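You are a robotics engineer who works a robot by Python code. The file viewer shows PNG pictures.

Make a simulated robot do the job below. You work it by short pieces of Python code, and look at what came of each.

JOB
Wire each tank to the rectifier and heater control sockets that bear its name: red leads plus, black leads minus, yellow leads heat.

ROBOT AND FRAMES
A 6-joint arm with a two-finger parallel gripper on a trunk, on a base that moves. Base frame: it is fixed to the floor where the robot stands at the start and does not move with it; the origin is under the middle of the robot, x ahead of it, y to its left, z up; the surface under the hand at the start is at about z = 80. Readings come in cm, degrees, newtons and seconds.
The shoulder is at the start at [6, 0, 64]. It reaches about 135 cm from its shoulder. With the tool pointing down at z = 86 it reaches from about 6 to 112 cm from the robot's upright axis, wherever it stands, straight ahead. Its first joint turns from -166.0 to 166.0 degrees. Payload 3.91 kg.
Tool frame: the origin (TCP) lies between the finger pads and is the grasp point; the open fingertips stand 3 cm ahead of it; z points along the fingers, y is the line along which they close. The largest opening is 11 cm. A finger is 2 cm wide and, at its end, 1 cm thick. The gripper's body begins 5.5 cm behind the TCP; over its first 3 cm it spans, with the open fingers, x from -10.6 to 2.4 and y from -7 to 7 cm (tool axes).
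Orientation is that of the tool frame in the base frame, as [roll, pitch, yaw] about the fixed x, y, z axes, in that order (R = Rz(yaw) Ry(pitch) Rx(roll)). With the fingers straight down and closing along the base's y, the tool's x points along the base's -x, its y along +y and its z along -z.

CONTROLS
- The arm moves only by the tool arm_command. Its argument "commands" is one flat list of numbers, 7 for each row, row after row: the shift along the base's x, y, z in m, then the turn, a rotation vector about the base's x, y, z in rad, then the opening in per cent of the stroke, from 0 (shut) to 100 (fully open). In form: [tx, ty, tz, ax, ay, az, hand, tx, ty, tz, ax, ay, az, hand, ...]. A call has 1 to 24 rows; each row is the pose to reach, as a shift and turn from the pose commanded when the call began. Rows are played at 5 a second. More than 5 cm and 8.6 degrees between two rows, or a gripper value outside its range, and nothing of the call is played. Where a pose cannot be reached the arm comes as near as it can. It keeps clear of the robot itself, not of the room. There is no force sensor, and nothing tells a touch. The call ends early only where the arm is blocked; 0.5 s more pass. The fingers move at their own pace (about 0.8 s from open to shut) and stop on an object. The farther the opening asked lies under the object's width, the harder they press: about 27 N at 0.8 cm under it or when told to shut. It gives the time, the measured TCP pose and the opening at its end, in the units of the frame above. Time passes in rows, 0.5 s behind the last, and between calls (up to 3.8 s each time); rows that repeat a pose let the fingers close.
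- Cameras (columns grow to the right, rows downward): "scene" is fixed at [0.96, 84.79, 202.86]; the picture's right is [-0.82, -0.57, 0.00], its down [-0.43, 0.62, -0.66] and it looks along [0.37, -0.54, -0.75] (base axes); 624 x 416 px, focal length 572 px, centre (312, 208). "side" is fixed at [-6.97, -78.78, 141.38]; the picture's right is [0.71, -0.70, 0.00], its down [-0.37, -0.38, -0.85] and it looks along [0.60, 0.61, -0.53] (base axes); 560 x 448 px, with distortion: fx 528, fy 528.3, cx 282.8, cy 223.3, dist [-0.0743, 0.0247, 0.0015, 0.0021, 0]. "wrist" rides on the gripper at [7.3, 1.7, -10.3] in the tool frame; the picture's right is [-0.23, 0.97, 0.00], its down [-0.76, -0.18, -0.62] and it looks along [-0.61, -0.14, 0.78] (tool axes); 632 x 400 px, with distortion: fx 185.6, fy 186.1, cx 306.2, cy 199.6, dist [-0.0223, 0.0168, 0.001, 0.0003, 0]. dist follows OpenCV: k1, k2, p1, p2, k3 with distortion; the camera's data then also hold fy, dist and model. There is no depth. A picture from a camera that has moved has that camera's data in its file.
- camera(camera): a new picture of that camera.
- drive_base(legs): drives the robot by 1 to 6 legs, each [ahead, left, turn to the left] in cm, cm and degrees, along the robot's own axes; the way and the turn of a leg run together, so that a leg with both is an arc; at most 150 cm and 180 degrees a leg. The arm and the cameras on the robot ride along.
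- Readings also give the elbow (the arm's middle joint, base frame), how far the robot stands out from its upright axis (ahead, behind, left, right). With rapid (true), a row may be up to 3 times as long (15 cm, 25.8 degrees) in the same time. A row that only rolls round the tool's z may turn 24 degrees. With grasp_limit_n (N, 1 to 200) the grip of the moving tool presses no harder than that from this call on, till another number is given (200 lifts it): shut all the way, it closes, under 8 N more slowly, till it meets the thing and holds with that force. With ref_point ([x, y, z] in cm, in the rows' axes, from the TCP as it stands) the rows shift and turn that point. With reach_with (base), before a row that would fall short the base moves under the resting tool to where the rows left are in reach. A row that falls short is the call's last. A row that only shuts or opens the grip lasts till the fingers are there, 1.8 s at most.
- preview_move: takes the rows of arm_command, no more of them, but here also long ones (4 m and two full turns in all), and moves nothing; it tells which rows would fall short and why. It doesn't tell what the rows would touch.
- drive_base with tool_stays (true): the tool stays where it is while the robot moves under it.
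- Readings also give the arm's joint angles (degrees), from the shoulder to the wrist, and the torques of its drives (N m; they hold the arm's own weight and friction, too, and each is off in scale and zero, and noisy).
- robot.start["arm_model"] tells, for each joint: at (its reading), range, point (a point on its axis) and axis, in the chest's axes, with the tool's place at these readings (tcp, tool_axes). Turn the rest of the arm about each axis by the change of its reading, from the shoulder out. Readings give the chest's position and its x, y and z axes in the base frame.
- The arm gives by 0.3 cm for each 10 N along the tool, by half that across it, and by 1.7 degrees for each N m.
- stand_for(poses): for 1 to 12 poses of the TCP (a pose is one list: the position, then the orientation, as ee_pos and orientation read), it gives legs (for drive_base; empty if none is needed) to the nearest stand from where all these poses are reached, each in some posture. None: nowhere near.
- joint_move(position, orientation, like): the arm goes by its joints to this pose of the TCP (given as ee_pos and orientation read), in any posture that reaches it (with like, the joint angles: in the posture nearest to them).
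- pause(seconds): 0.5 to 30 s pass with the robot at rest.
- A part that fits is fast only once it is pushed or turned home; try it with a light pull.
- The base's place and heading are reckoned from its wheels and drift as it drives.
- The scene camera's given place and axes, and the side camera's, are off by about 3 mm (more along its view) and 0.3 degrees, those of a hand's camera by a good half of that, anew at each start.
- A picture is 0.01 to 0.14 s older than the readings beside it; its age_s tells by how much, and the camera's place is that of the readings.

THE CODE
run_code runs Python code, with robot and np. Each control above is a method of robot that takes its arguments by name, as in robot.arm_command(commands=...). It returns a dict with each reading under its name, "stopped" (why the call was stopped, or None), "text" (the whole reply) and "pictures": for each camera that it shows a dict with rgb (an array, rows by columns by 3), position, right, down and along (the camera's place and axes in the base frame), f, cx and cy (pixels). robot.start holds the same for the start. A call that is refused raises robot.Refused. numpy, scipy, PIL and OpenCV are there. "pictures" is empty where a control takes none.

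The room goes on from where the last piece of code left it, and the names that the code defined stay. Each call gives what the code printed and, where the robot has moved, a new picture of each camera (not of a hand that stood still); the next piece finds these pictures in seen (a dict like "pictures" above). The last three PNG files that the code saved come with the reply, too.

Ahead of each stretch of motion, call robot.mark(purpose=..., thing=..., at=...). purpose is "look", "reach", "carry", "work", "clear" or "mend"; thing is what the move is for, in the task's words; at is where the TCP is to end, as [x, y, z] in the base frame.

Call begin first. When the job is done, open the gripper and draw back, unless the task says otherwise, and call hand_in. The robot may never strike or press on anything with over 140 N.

Request:
begin()

```text
The code runs in /workdir/runs/start0.
t: 0.0
ee_pos: [55.41, -26.11, 117.62]
orientation: [179.9, 0.1, -180.0]
gripper_width: 10.99
joint angles: [28.0, -1.8, 0.0, 80.7, 0.1, 100.8, -28.0]
joint torques: [-0.58, -18.95, 0.61, -18.98, -0.12, -0.22, -0.04]
elbow: [8.26, -1.43, 123.21]
robot x, y, heading: [-0.02, 0.02, 0.0]
stands out: [67.3, 30.5, 30.5, 33.2]
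chest position: [6.11, 0.01, 63.91]
chest axes: [[1.0, 0.0, -0.0026], [0.0, 1.0, 0.0009], [0.0026, -0.0009, 1.0]]
at 0 s; pictures: scene, wrist, side
```

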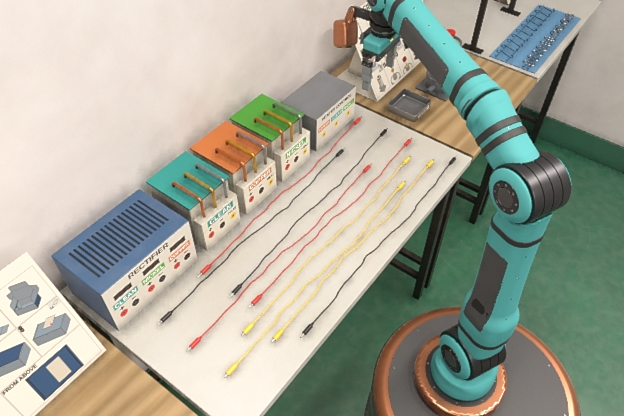

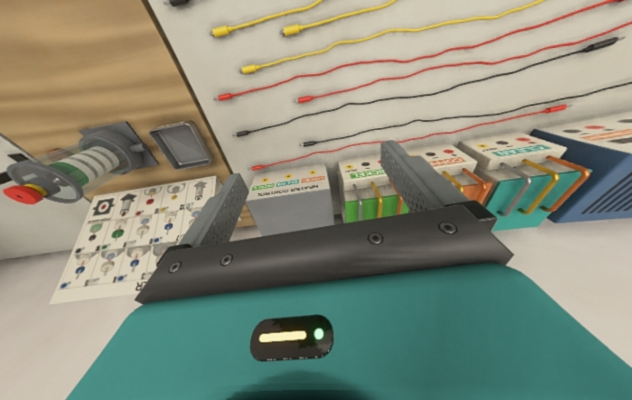

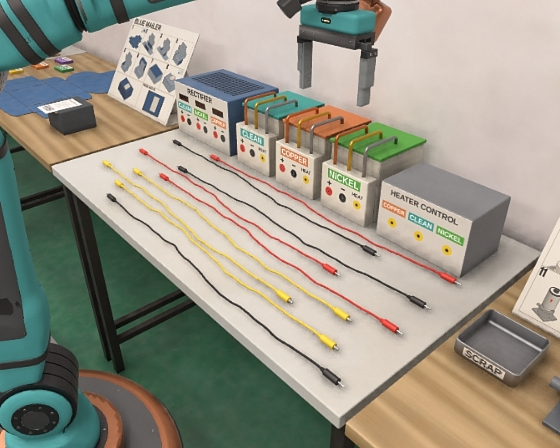

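```python
import cv2, json
from PIL import Image
print(robot.start.keys())
for k,v in robot.start.items():
    if k not in('pictures',): print(k, v)
P0=robot.start['pictures']
for k,v in P0.items():
    print(k,{a:b for a,b in v.items() if a!='rgb'})
def up(img,name,box=None,s=3):
    if box: img=img[box[1]:box[3],box[0]:box[2]]
    Image.fromarray(cv2.resize(img,None,fx=s,fy=s,interpolation=cv2.INTER_CUBIC)).save(name)
up(P0['scene']['rgb'],'a.png',(40,50,480,400),3)
up(P0['side']['rgb'],'b.png',(80,50,540,410),3)
up(P0['wrist']['rgb'],'c.png',None,2.5)
```

```text
dict_keys(['stopped', 'text', 't', 'ee_pos', 'orientation', 'gripper_width', 'joint angles', 'joint torques', 'elbow', 'robot x, y, heading', 'stands out', 'chest position', 'chest axes', 'pictures', 'arm_model'])
stopped None
text t: 0.0
ee_pos: [55.41, -26.11, 117.62]
orientation: [179.9, 0.1, -180.0]
gripper_width: 10.99
joint angles: [28.0, -1.8, 0.0, 80.7, 0.1, 100.8, -28.0]
joint torques: [-0.58, -18.95, 0.61, -18.98, -0.12, -0.22, -0.04]
elbow: [8.26, -1.43, 123.21]
robot x, y, heading: [-0.02, 0.02, 0.0]
stands out: [67.3, 30.5, 30.5, 33.2]
chest position: [6.11, 0.01, 63.91]
chest axes: [[1.0, 0.0, -0.0026], [0.0, 1.0, 0.0009], [0.0026, -0.0009, 1.0]]
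t 0.0
ee_pos [55.41, -26.11, 117.62]
orientation [179.9, 0.1, -180.0]
gripper_width 10.99
joint angles [28.0, -1.8, 0.0, 80.7, 0.1, 100.8, -28.0]
joint torques [-0.58, -18.95, 0.61, -18.98, -0.12, -0.22, -0.04]
elbow [8.26, -1.43, 123.21]
robot x, y, heading [-0.02, 0.02, 0.0]
stands out [67.3, 30.5, 30.5, 33.2]
chest position [6.11, 0.01, 63.91]
chest axes [[1.0, 0.0, -0.0026], [0.0, 1.0, 0.0009], [0.0026, -0.0009, 1.0]]
arm_model {'at': [28.04, -1.81, 0.0, 80.75, 0.09, 100.84, -28.03], 'range': [[-164.0, 164.0], [-84.0, 118.0], [0.0, 0.0], [2.0, 147.0], [-164.0, 164.0], [-115.0, 115.0], [-172.0, 172.0]], 'point': [[-0.13, 0.04, -14.93], [-0.17, 0.06, 0.07], [-0.71, 0.34, 17.84], [2.11, -1.18, 59.47], [16.47, -8.84, 67.41], [48.68, -26.0, 74.65], [48.73, -26.01, 67.65]], 'axis': [[0.0026, -0.0009, -1.0], [0.4701, 0.8826, 0.0004], [0.0, 0.0, 0.0], [0.4701, 0.8826, 0.0004], [0.8657, -0.4612, 0.1945], [0.4698, 0.8828, 0.0021], [0.0067, -0.0012, -1.0]], 'slides': [False, False, False, False, False, False, False], 'tcp': [48.82, -26.03, 54.15], 'tool_axes': [[-1.0, -0.0001, -0.0067], [-0.0001, 1.0, -0.0012], [0.0067, -0.0012, -1.0]]}
scene {'position': array([  0.96,  84.79, 202.86]), 'right': array([-0.8237, -0.567 ,  0.    ]), 'down': array([-0.4266,  0.6198, -0.6586]), 'along': array([ 0.3734, -0.5425, -0.7525]), 'f': 571.5, 'cx': 312.0, 'cy': 208.0, 'age_s': 0.103}
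wrist {'position': array([ 48.34, -24.56, 128.  ]), 'right': array([ 2.267e-01,  9.740e-01, -1.000e-04]), 'down': array([ 0.761 , -0.177 ,  0.6242]), 'along': array([ 0.6079, -0.1415, -0.7812]), 'f': 185.6, 'cx': 306.2, 'cy': 199.6, 'fy': 186.1, 'dist': array([-0.0223,  0.0168,  0.001 ,  0.0003,  0.    ]), 'model': 'radial', 'age_s': 0.108}
side {'position': array([ -6.97, -78.78, 141.38]), 'right': array([ 0.7135, -0.7007,  0.    ]), 'down': array([-0.369 , -0.3757, -0.8501]), 'along': array([ 0.5956,  0.6066, -0.5266]), 'f': 528.0, 'cx': 282.8, 'cy': 223.3, 'fy': 528.3, 'dist': array([-0.0743,  0.0247,  0.0015,  0.0021,  0.    ]), 'model': 'radial', 'age_s': 0.131}
at 0 s; pictures: a.png, b.png, c.png
```

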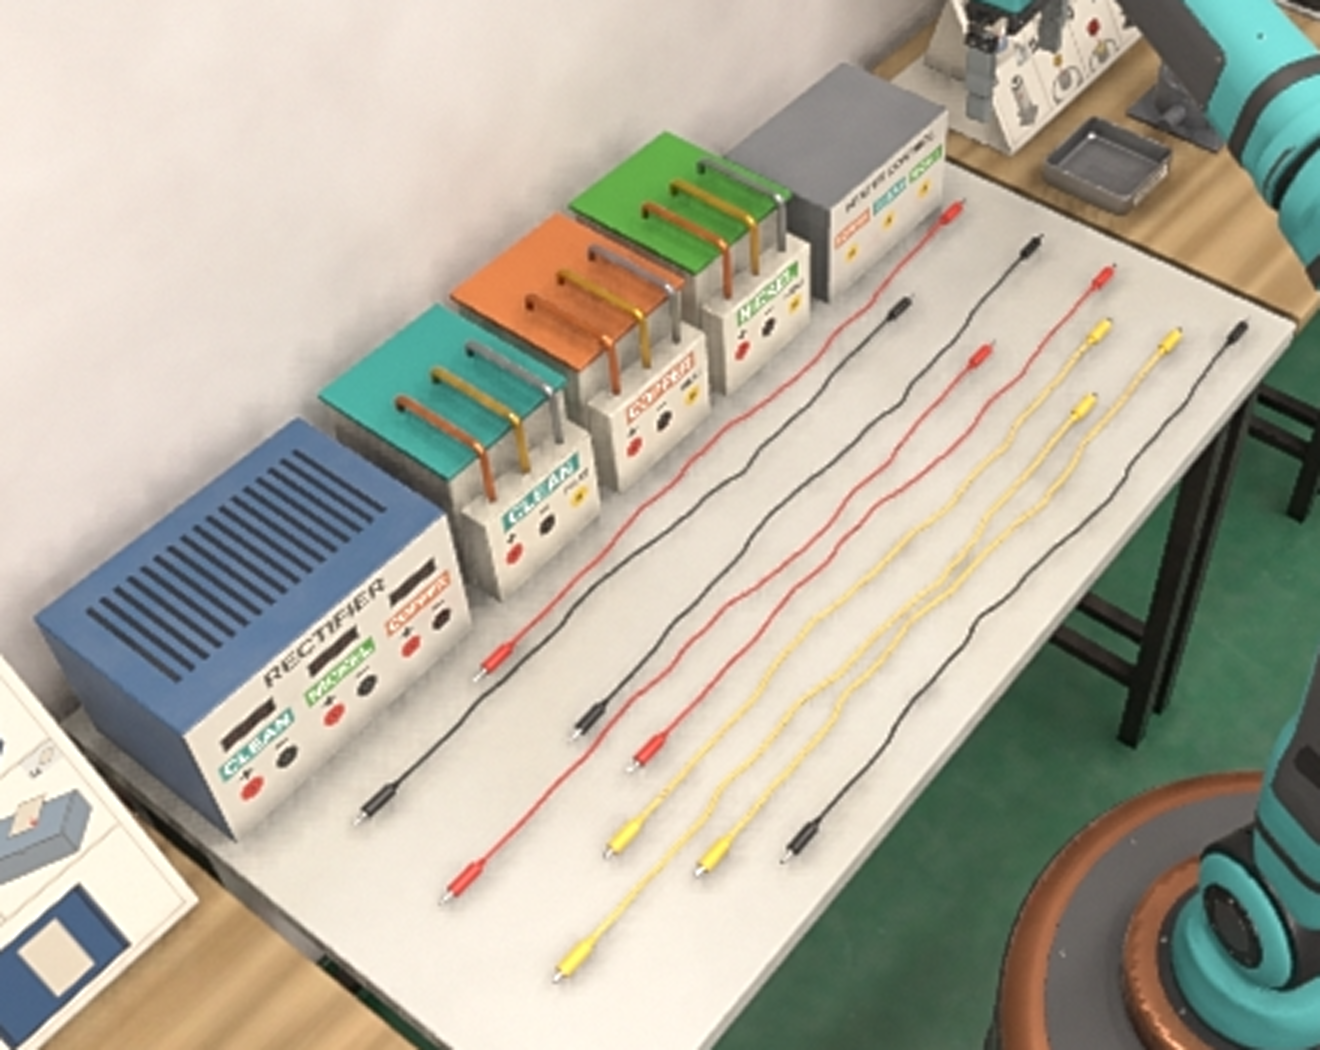

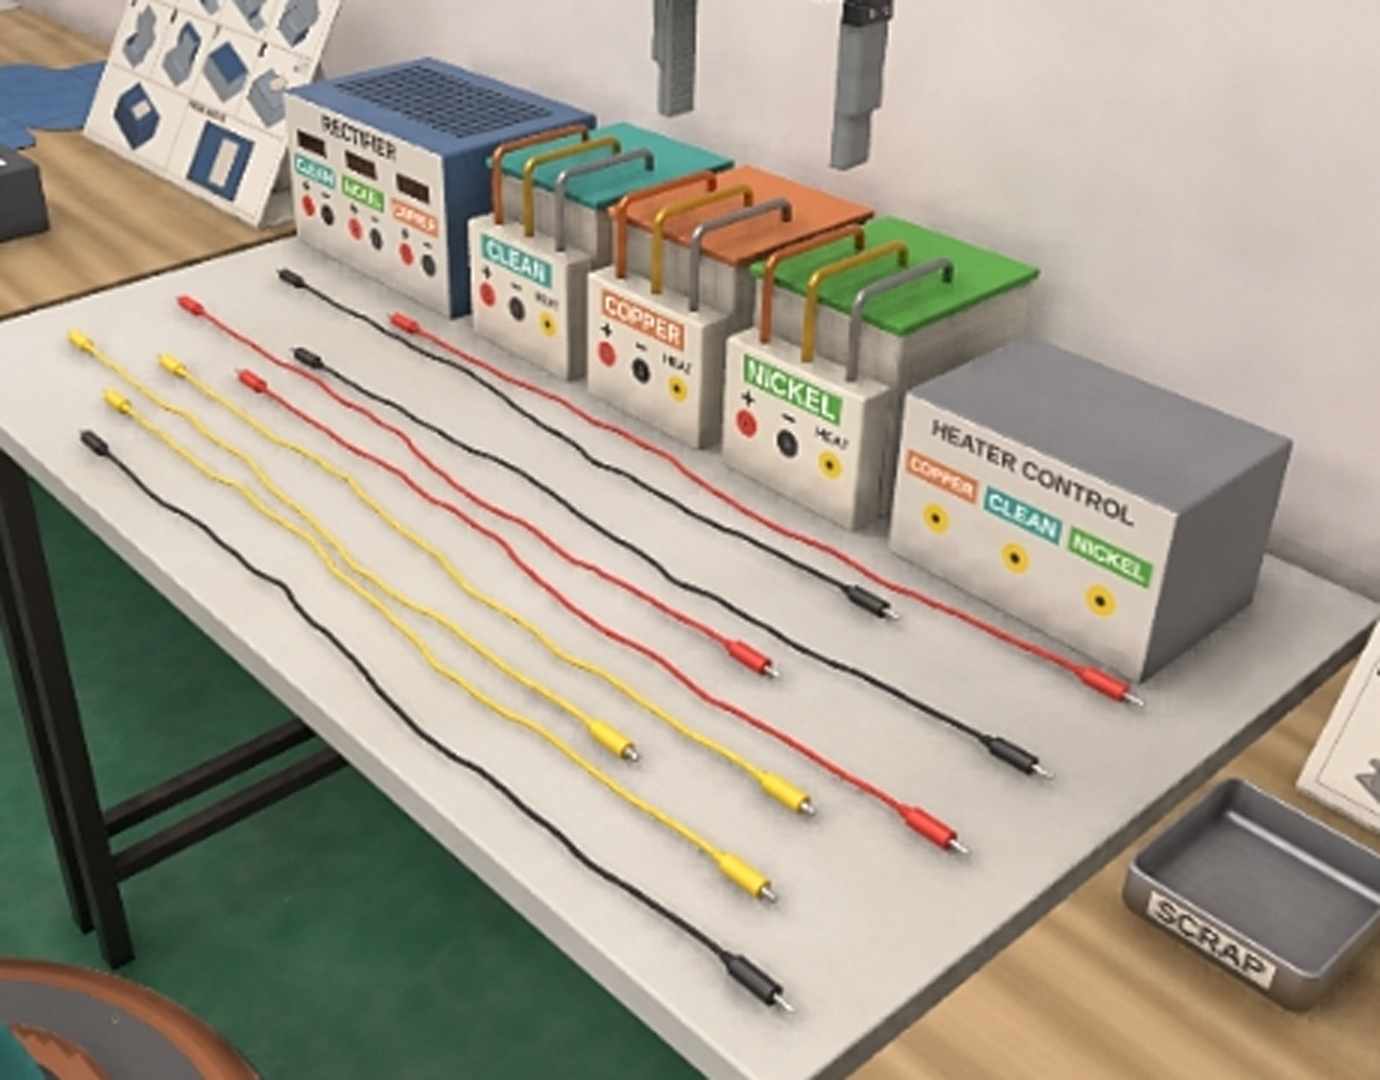

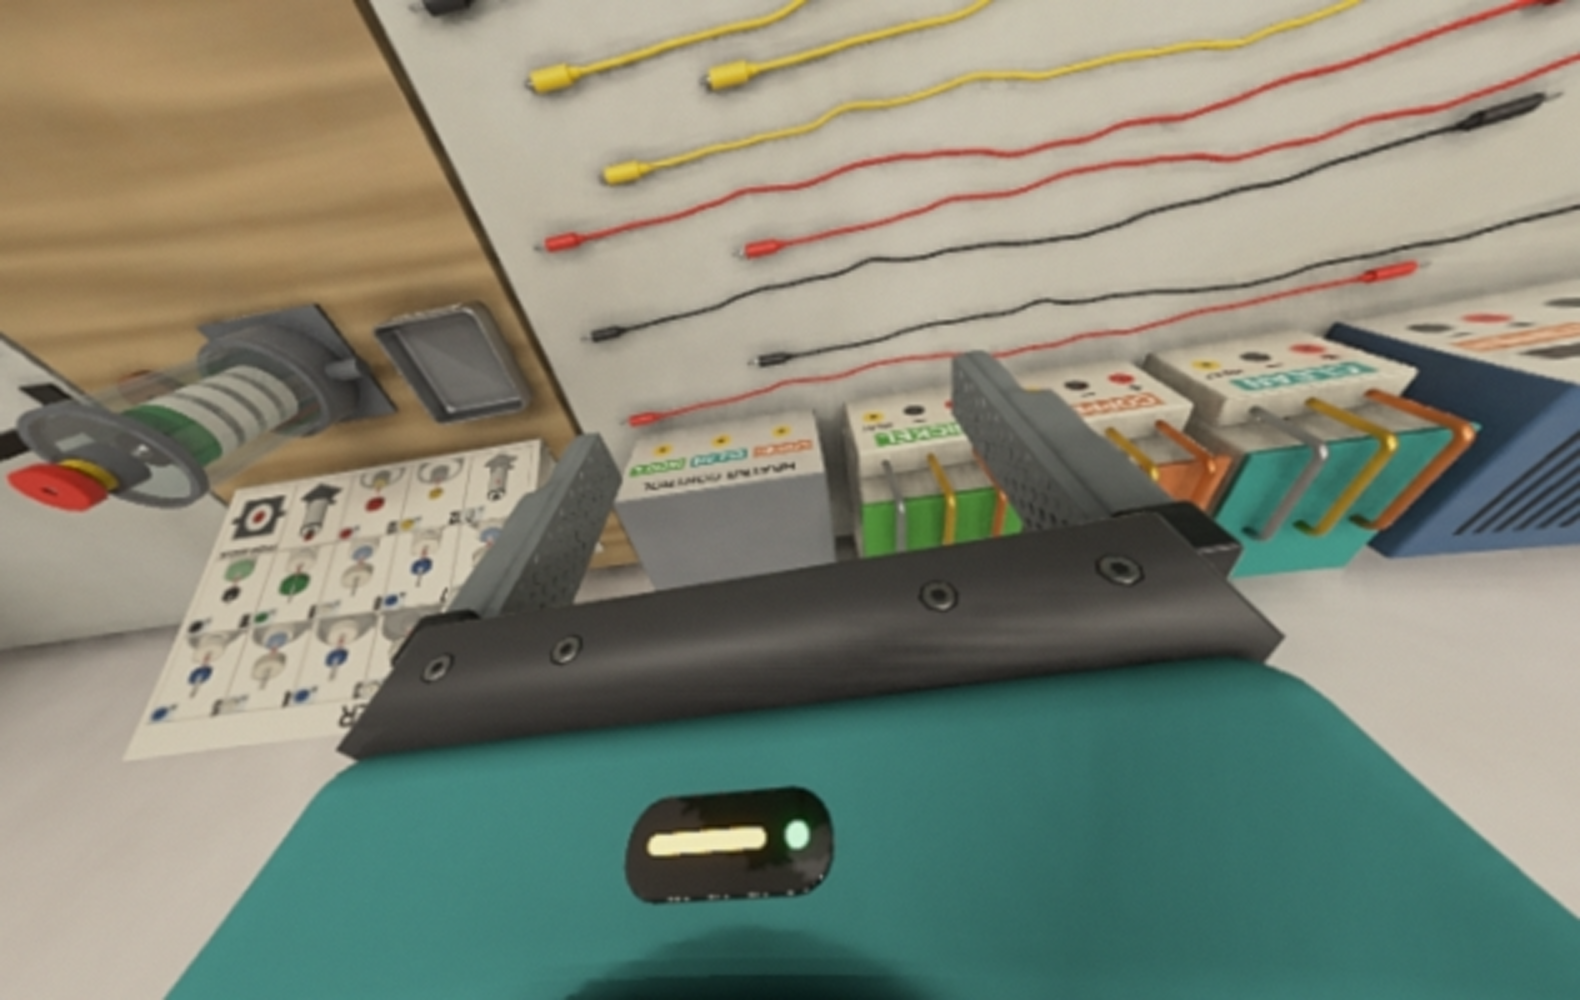

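```python
from scipy.spatial.transform import Rotation as Rot
from scipy.optimize import least_squares
def KD(c):
    K=np.array([[c['f'],0,c['cx']],[0,c.get('fy',c['f']),c['cy']],[0,0,1.]])
    return K,np.array(c.get('dist',np.zeros(5)),float)
def RC(c):
    R=np.array([c['right'],c['down'],c['along']],float)
    u,s,vt=np.linalg.svd(R); return u@vt
def proj(c,P):
    P=np.atleast_2d(np.array(P,float)); K,D=KD(c)
    Q=(P-c['position'])@RC(c).T
    return cv2.projectPoints(Q,np.zeros(3),np.zeros(3),K,D)[0][:,0]
def ray(c,uv):
    K,D=KD(c)
    n=cv2.undistortPointsIter(np.array([[uv]],float),K,D,None,None,(3,50,1e-9))[0,0]
    d=RC(c).T@np.array([n[0],n[1],1.]); return d/np.linalg.norm(d)
def onplane(c,uv,ax,val):
    d=ray(c,uv); p=np.array(c['position'],float); return p+d*(val-p[ax])/d[ax]
def tri(obs):
    A=np.zeros((3,3));b=np.zeros(3)
    for c,uv in obs:
        d=ray(c,uv);M=np.eye(3)-np.outer(d,d);A+=M;b+=M@c['position']
    X=np.linalg.solve(A,b)
    return X,[np.round(proj(c,X)[0]-uv,2) for c,uv in obs]
def zoom(c,name,box,s=8,pts=None,grid=10):
    img=c['rgb'] if isinstance(c,dict) else c
    x0,y0,x1,y1=[int(v) for v in box]
    x0=max(x0,0);y0=max(y0,0)
    im=cv2.resize(np.ascontiguousarray(img[y0:y1,x0:x1]),None,fx=s,fy=s,interpolation=cv2.INTER_CUBIC)
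    if grid:
        for x in range((x0+grid-1)//grid*grid,x1,grid):
            X=int((x-x0+.5)*s); cv2.line(im,(X,0),(X,8),(0,0,255),1); cv2.putText(im,str(x),(X-12,20),0,0.4,(0,0,255),1)
        for y in range((y0+grid-1)//grid*grid,y1,grid):
            Y=int((y-y0+.5)*s); cv2.line(im,(0,Y),(8,Y),(0,0,255),1); cv2.putText(im,str(y),(10,Y+4),0,0.4,(0,0,255),1)
    if pts is not None:
        for p in pts:
            cv2.drawMarker(im,(int((p[0]-x0+.5)*s),int((p[1]-y0+.5)*s)),(0,255,0),cv2.MARKER_CROSS,9,1)
    if name: Image.fromarray(im).save(name)
    return im
np.set_printoptions(precision=2,suppress=True,linewidth=150)
zoom(P0['side'],'a.png',(165,70,330,200),8)
zoom(P0['side'],'b.png',(310,150,480,300),8)
zoom(P0['side'],'c.png',(270,240,440,400),8)
```

```text
at 0 s; pictures: a.png, b.png, c.png
```

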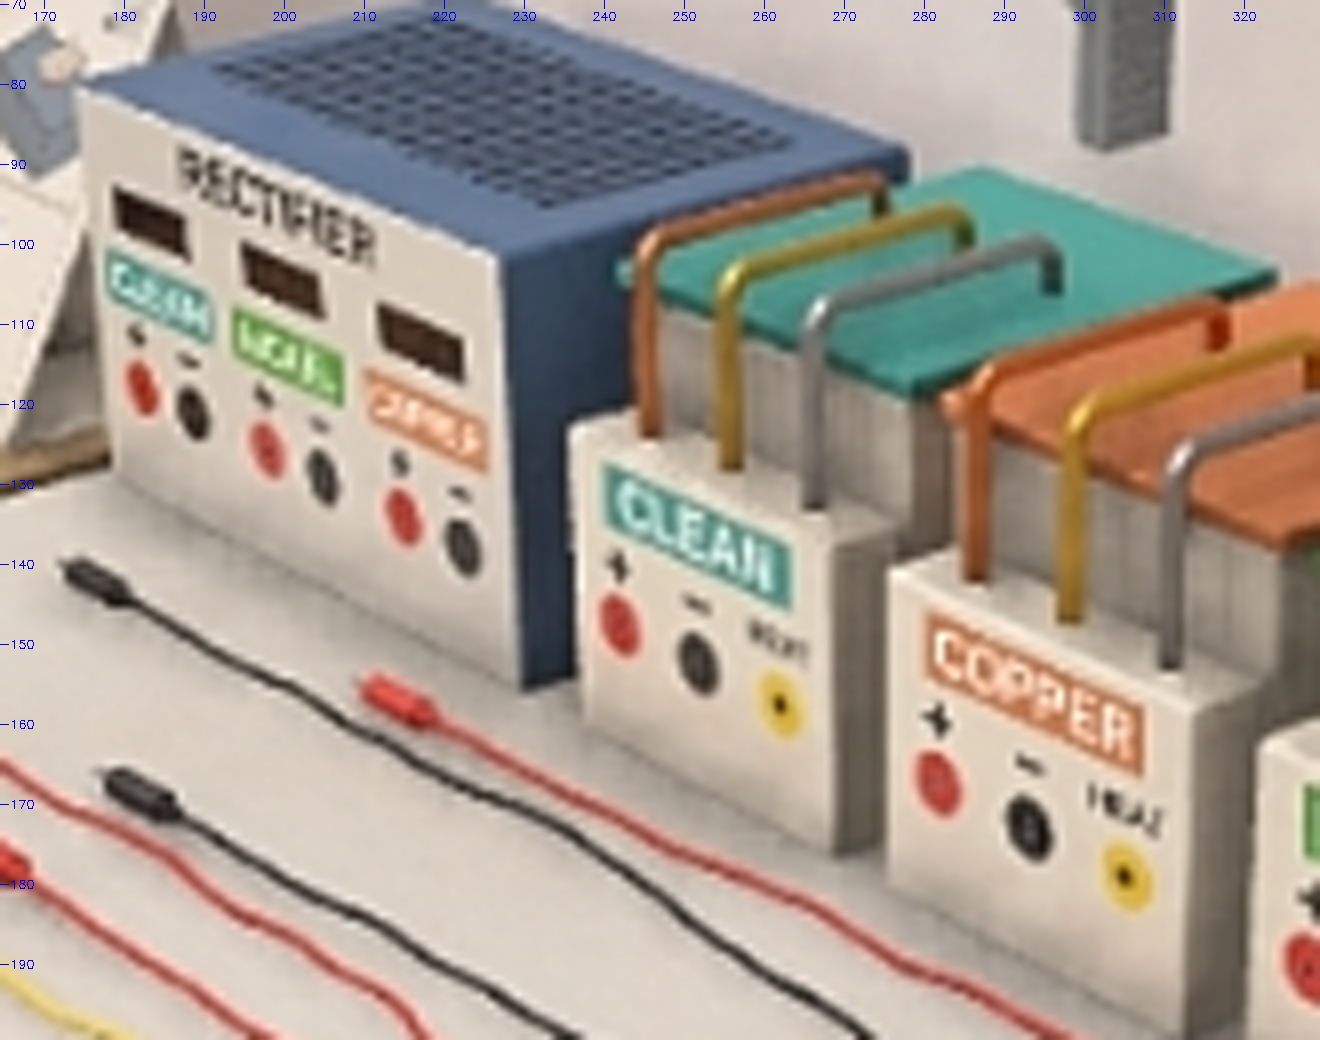

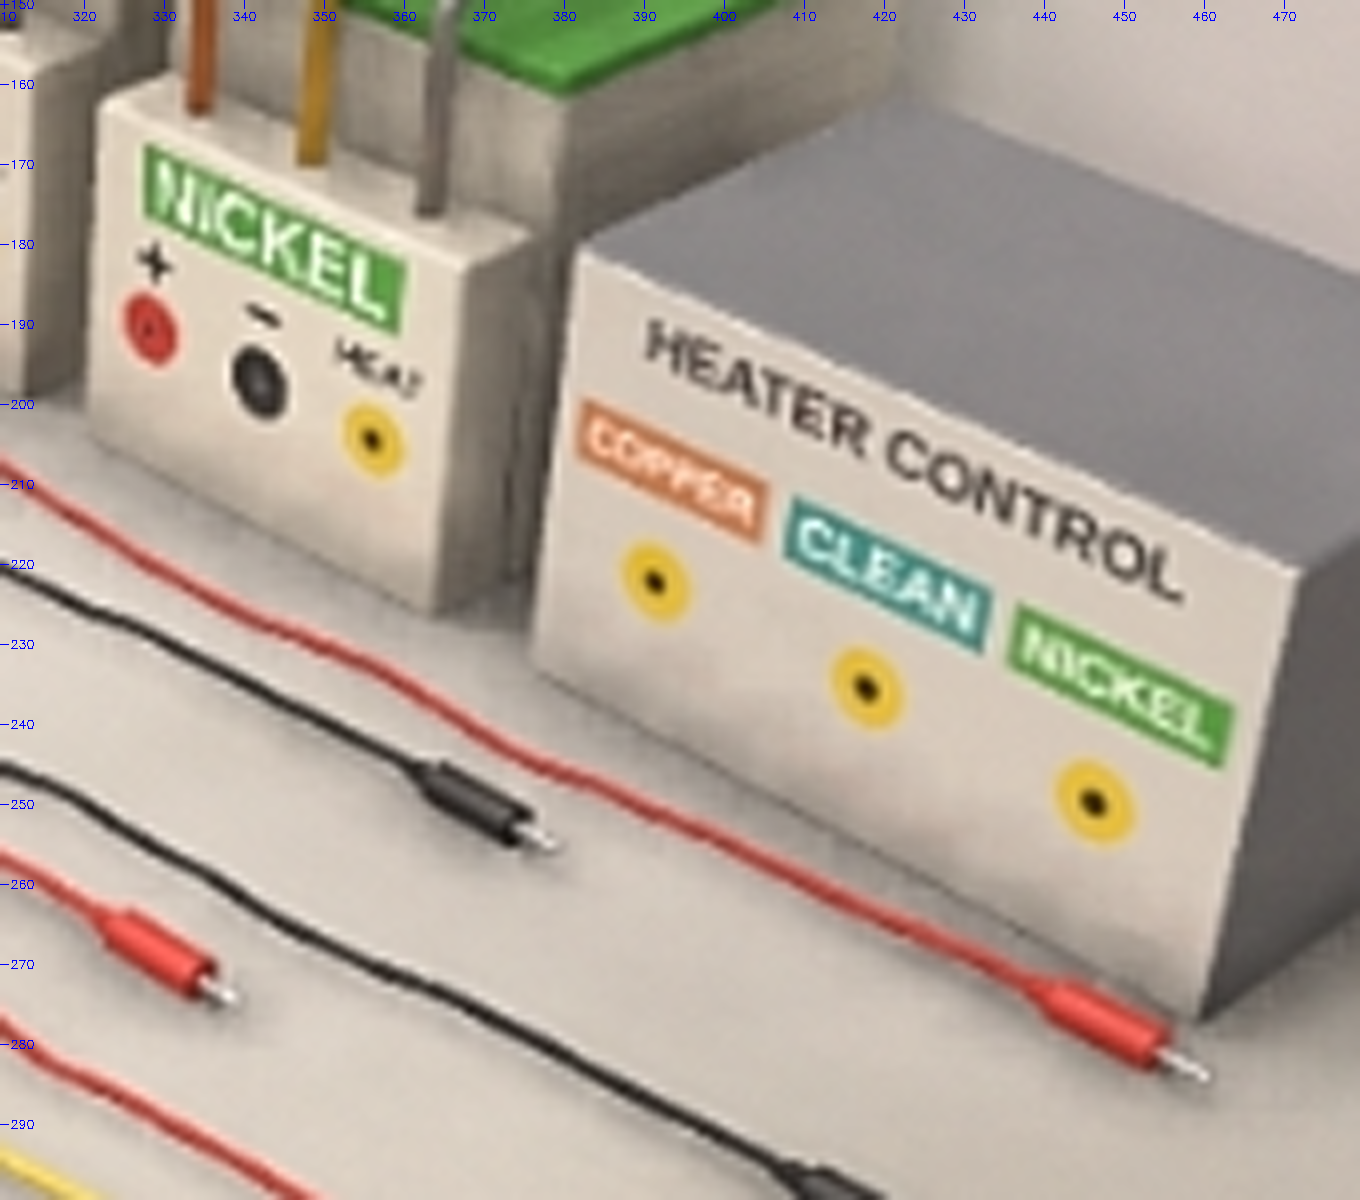

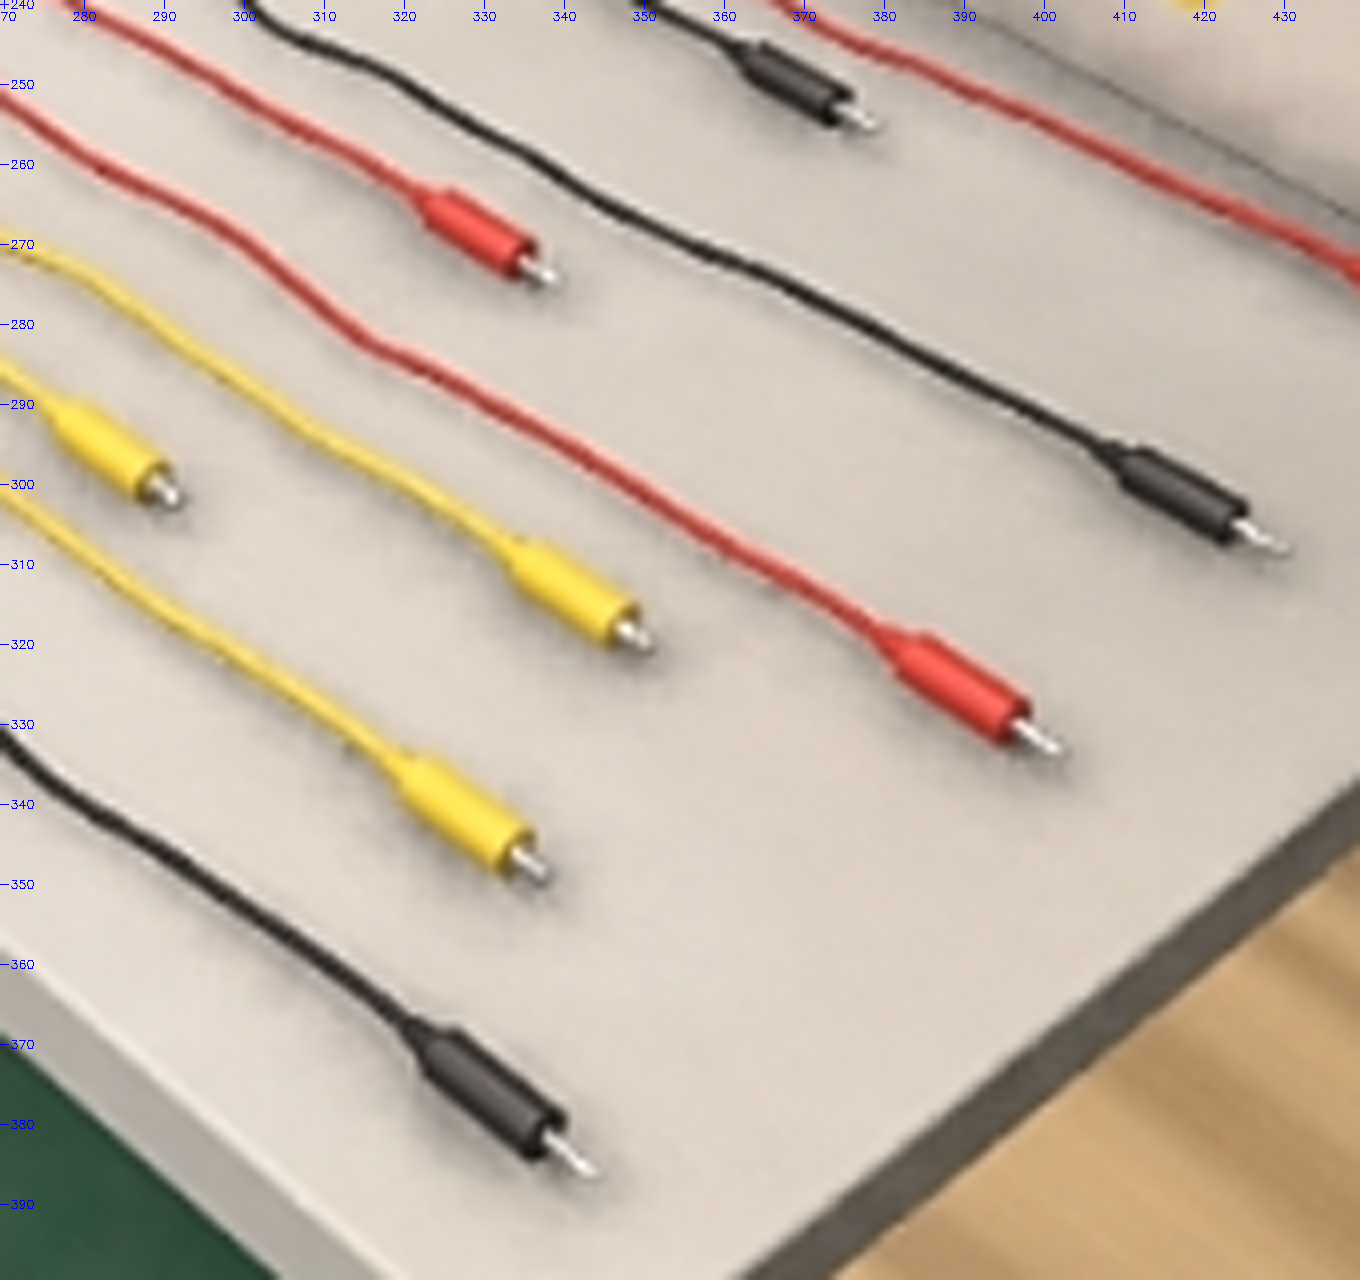

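```python
zoom(P0['scene'],'a.png',(100,190,260,340),8)
zoom(P0['scene'],'b.png',(230,90,400,220),8)
zoom(P0['scene'],'c.png',(150,255,320,390),8)
```

```text
at 0 s; pictures: a.png, b.png, c.png
```

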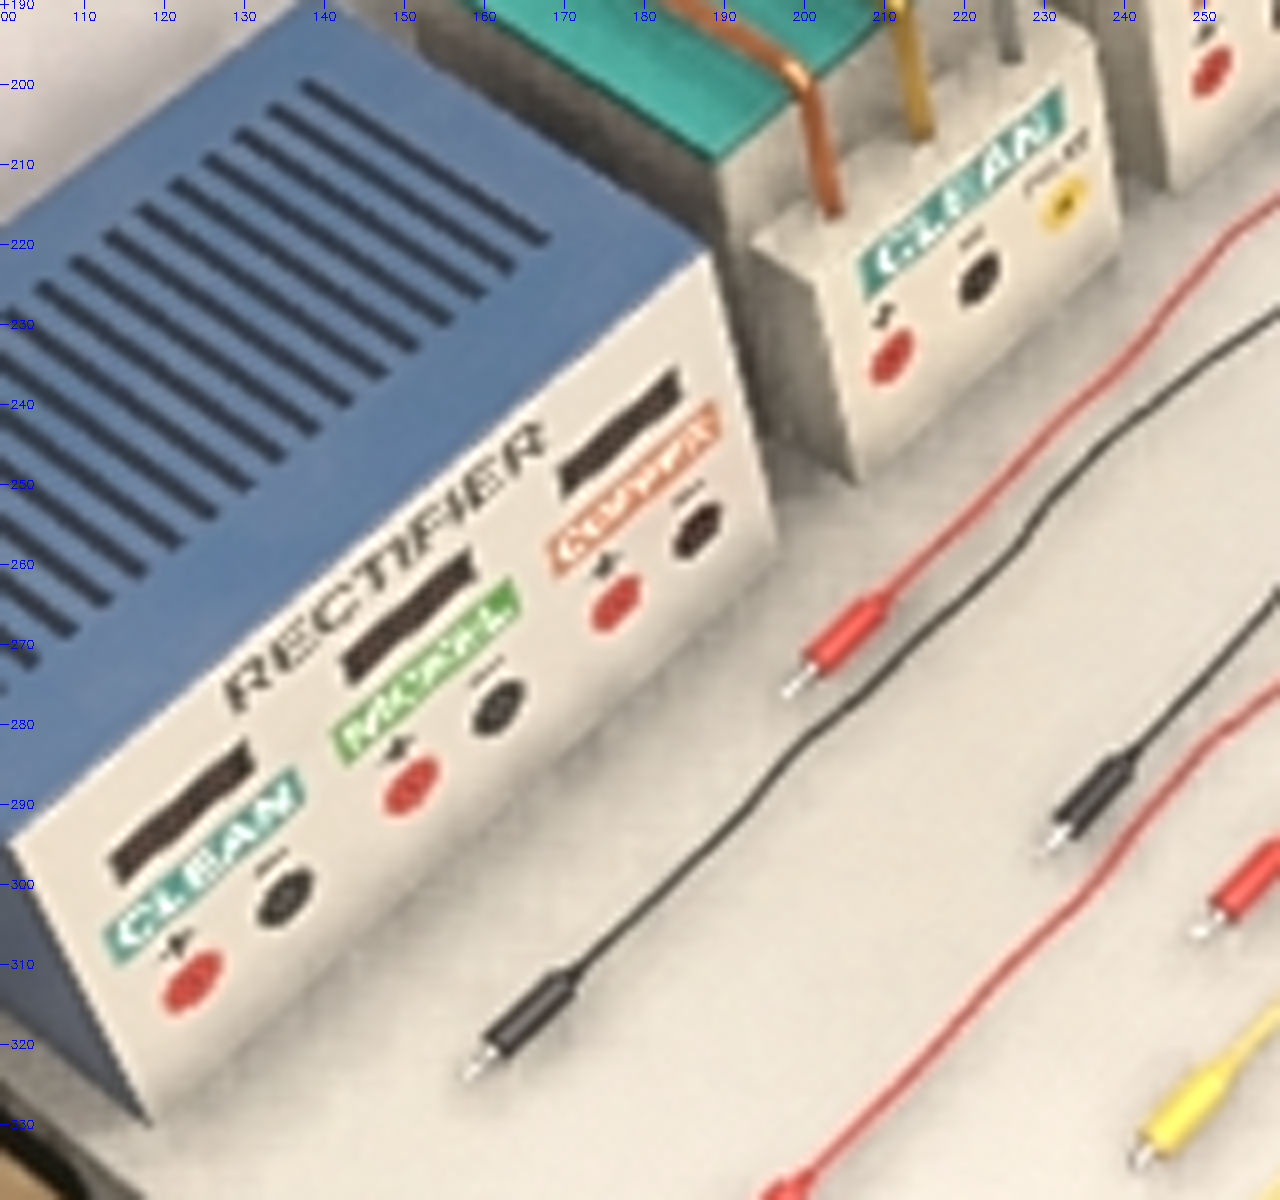

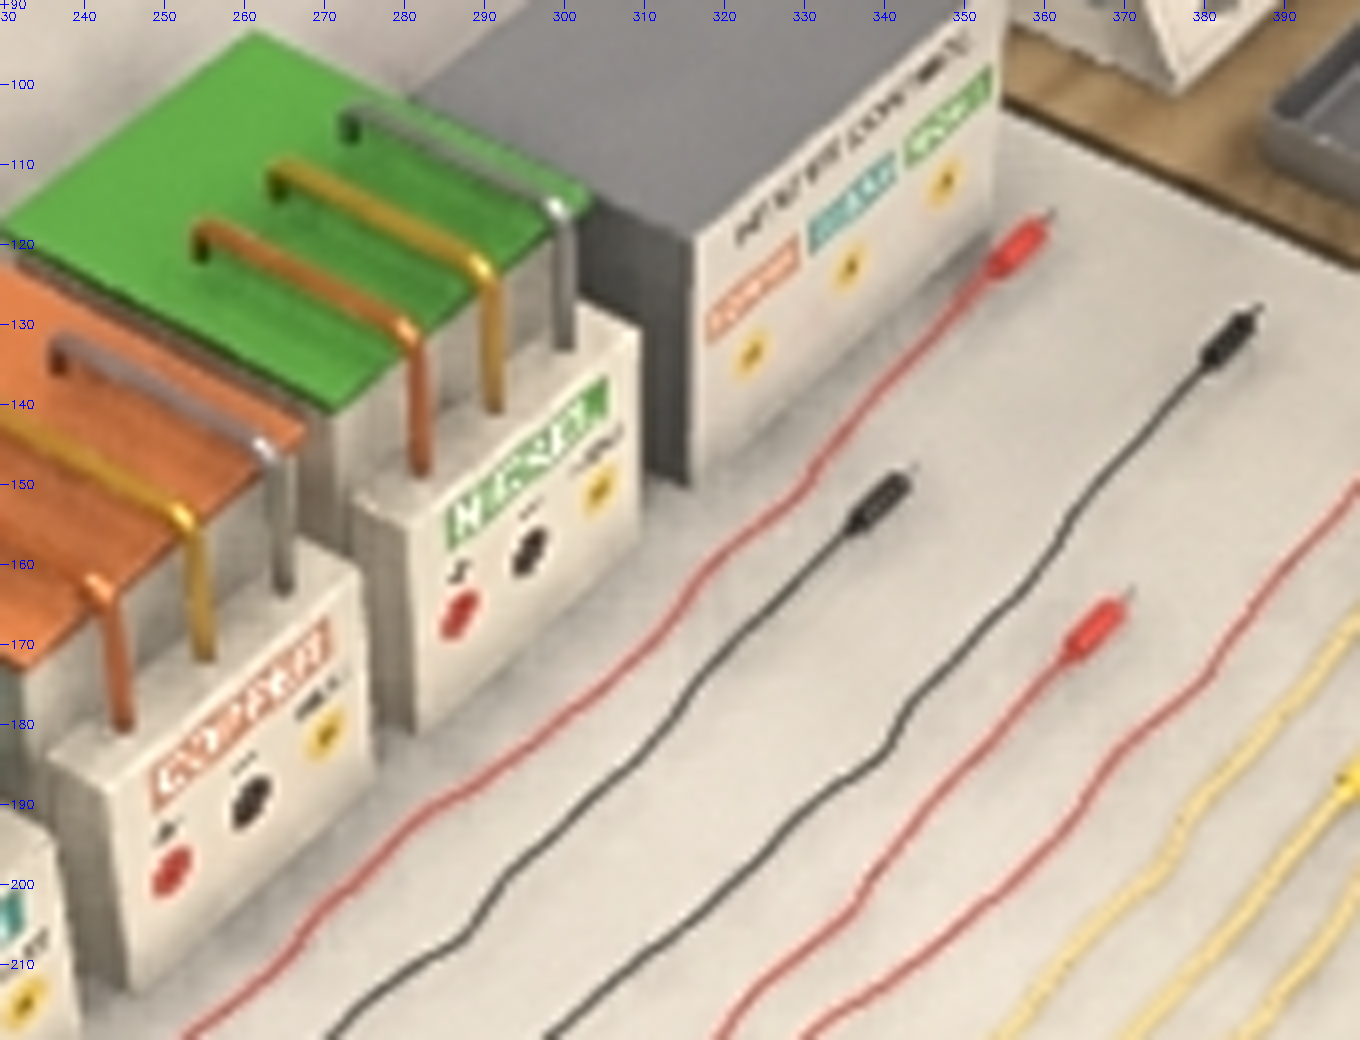

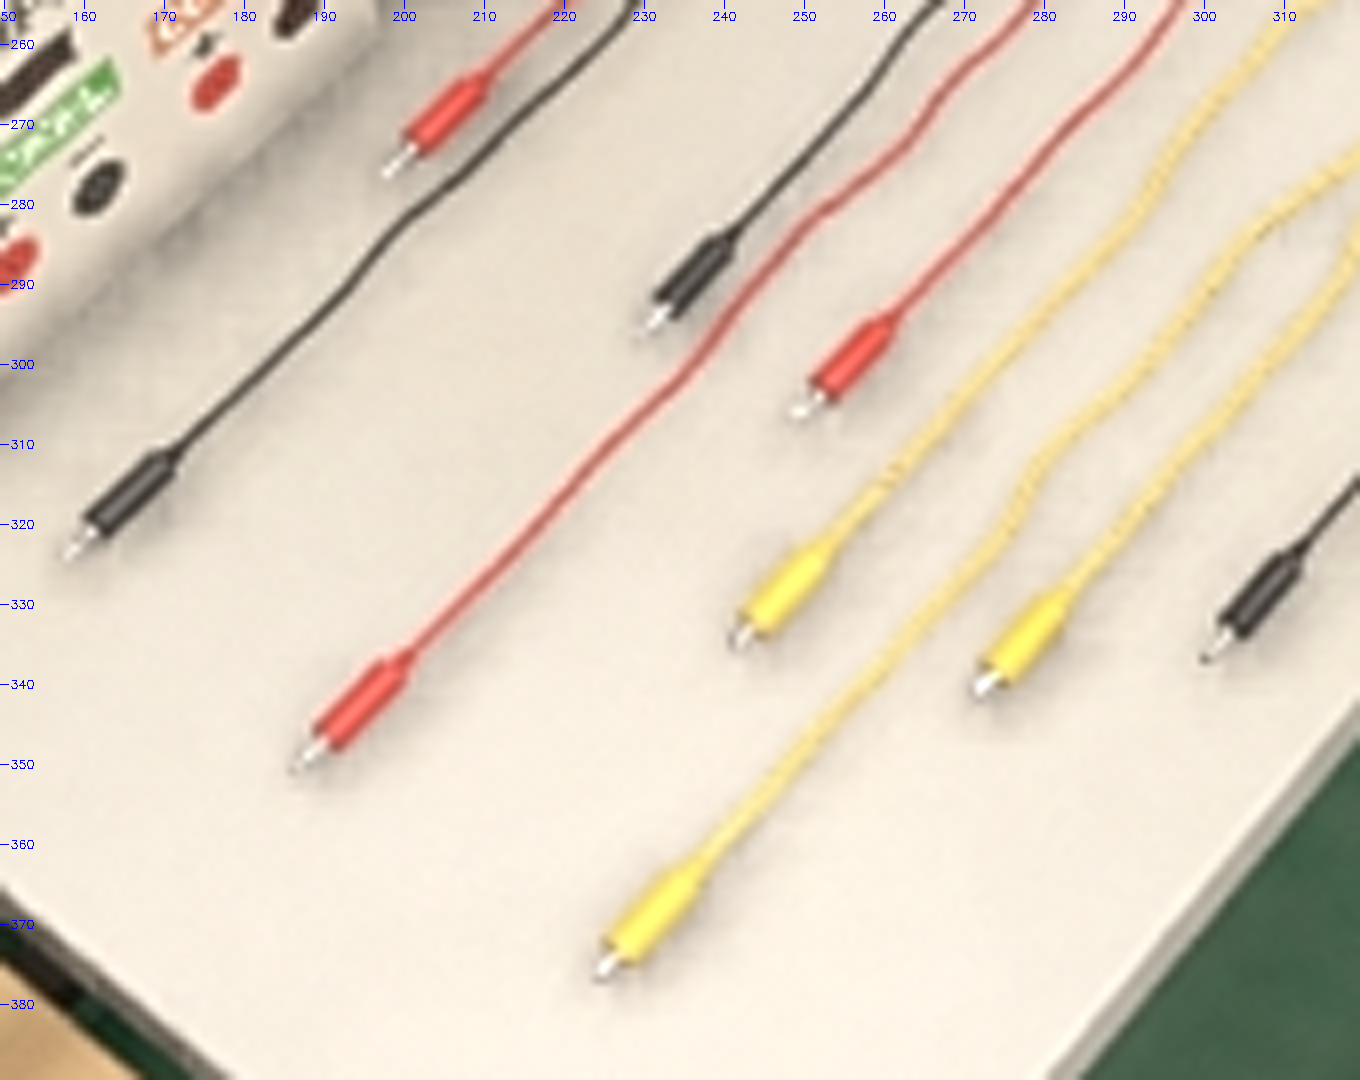

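```python
def z2p(X,Y,x0,y0,s=8): return np.array([X/s+x0-.5,Y/s+y0-.5])
SK=['R_cl+','R_cl-','R_ni+','R_ni-','R_cu+','R_cu-','cl+','cl-','clH','cu+','cu-','cuH','ni+','ni-','niH','H_cu','H_cl','H_ni']
sd=[z2p(*p,165,70) for p in [(143,389),(193,413),(267,450),(322,478),(403,517),(463,548),(620,626),(698,663),(780,705),(938,783),(1029,828),(1126,877)]]+[z2p(*p,310,150) for p in [(151,329),(259,382),(373,440),(656,581),(867,688),(1094,801)]]
sc=[z2p(*p,100,190) for p in [(192,982),(285,897),(411,786),(498,707),(616,603),(697,530),(891,356),(979,278),(1063,204)]]+[z2p(*p,230,90) for p in [(172,871),(251,801),(326,735),(459,614),(529,552),(599,490),(752,354),(850,267),(946,182)]]
def refine(img,uv,r=6):
    # colour-contrast centroid of a disc on a light panel
    u,v=int(round(uv[0])),int(round(uv[1]))
    p=img[v-r:v+r+1,u-r:u+r+1].astype(float)
    bg=np.median(np.concatenate([p[0],p[-1],p[:,0],p[:,-1]]),0)
    d=np.abs(p-bg)[...,2]
    d=d/np.percentile(d,90)
    from scipy import ndimage as ni
    lab,n=ni.label(d>0.5)
    m=ni.binary_fill_holes(lab==lab[r,r]) if lab[r,r] else (d>0.5)
    w=np.clip((d-0.15)/0.7,0,1)*ni.binary_dilation(m); w[ni.binary_erosion(m)]=1
    yy,xx=np.mgrid[-r:r+1,-r:r+1]
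    return np.array([u+(w*xx).sum()/w.sum(),v+(w*yy).sum()/w.sum()])
S0={}
for n,a,b in zip(SK,sd,sc):
    X,res=tri([(P0['side'],a),(P0['scene'],b)]);S0[n]=X
    print(n,X,res,refine(P0['side']['rgb'],a,7)-a,refine(P0['scene']['rgb'],b,5)-b)
zoom(P0['side'],'a.png',(90,130,230,220),9)
zoom(P0['scene'],'b.png',(340,105,470,205),9)
```

```text
R_cl+ [78.16 51.81 84.35] [array([-0.32,  0.3 ]), array([-0.28, -0.49])] [ 1.14 -0.2 ] [0.14 0.01]
R_cl- [77.94 48.2  84.43] [array([-0.23,  0.22]), array([-0.2 , -0.35])] [-0.03  0.02] [0.1  0.21]
R_ni+ [77.68 43.2  84.4 ] [array([-0.23,  0.22]), array([-0.18, -0.33])] [ 0.07 -0.  ] [0.07 0.12]
R_ni- [77.51 39.59 84.39] [array([-0.13,  0.13]), array([-0.1 , -0.18])] [ 0.12 -0.14] [0.11 0.19]
R_cu+ [77.27 34.58 84.37] [array([-0.19,  0.18]), array([-0.14, -0.26])] [0.11 0.09] [0.06 0.09]
R_cu- [77.13 30.98 84.31] [array([-0.12,  0.11]), array([-0.09, -0.16])] [ 0.06 -0.21] [0.09 0.09]
cl+ [76.7  22.05 84.29] [array([-0.03,  0.03]), array([-0.02, -0.03])] [ 0.01 -0.  ] [0.18 0.23]
cl- [76.47 17.86 84.34] [array([-0.05,  0.05]), array([-0.03, -0.06])] [0.15 0.17] [0.1  0.16]
clH [76.29 13.68 84.26] [array([-0.04,  0.04]), array([-0.03, -0.05])] [0.14 0.18] [ 0.26 -0.02]
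cu+ [75.92  6.01 84.25] [array([-0.,  0.]), array([-0., -0.])] [0.06 0.11] [0.01 0.16]
cu- [75.69  1.81 84.26] [array([ 0.02, -0.02]), array([0.01, 0.02])] [0.07 0.11] [-0.04  0.16]
cuH [75.54 -2.37 84.16] [array([-0.02,  0.02]), array([-0.01, -0.02])] [0.19 0.11] [0.01 0.14]
ni+ [ 75.2  -10.03  84.16] [array([ 0.13, -0.13]), array([0.06, 0.13])] [-0.04  0.02] [0.06 0.15]
ni- [ 75.02 -14.19  84.14] [array([ 0.09, -0.09]), array([0.04, 0.09])] [0.08 0.12] [0.05 0.05]
niH [ 74.8  -18.45  84.1 ] [array([ 0.14, -0.15]), array([0.06, 0.13])] [0.11 0.06] [0.12 0.08]
H_cu [ 74.35 -28.19  84.06] [array([ 0.16, -0.16]), array([0.06, 0.14])] [0.05 0.11] [0.   0.12]
H_cl [ 74.09 -34.81  83.94] [array([ 0.17, -0.17]), array([0.06, 0.14])] [0.08 0.05] [-0.03  0.23]
H_ni [ 73.77 -41.44  83.93] [array([ 0.15, -0.16]), array([0.05, 0.12])] [0.14 0.23] [-0.11  0.32]
at 0 s; pictures: a.png, b.png
```

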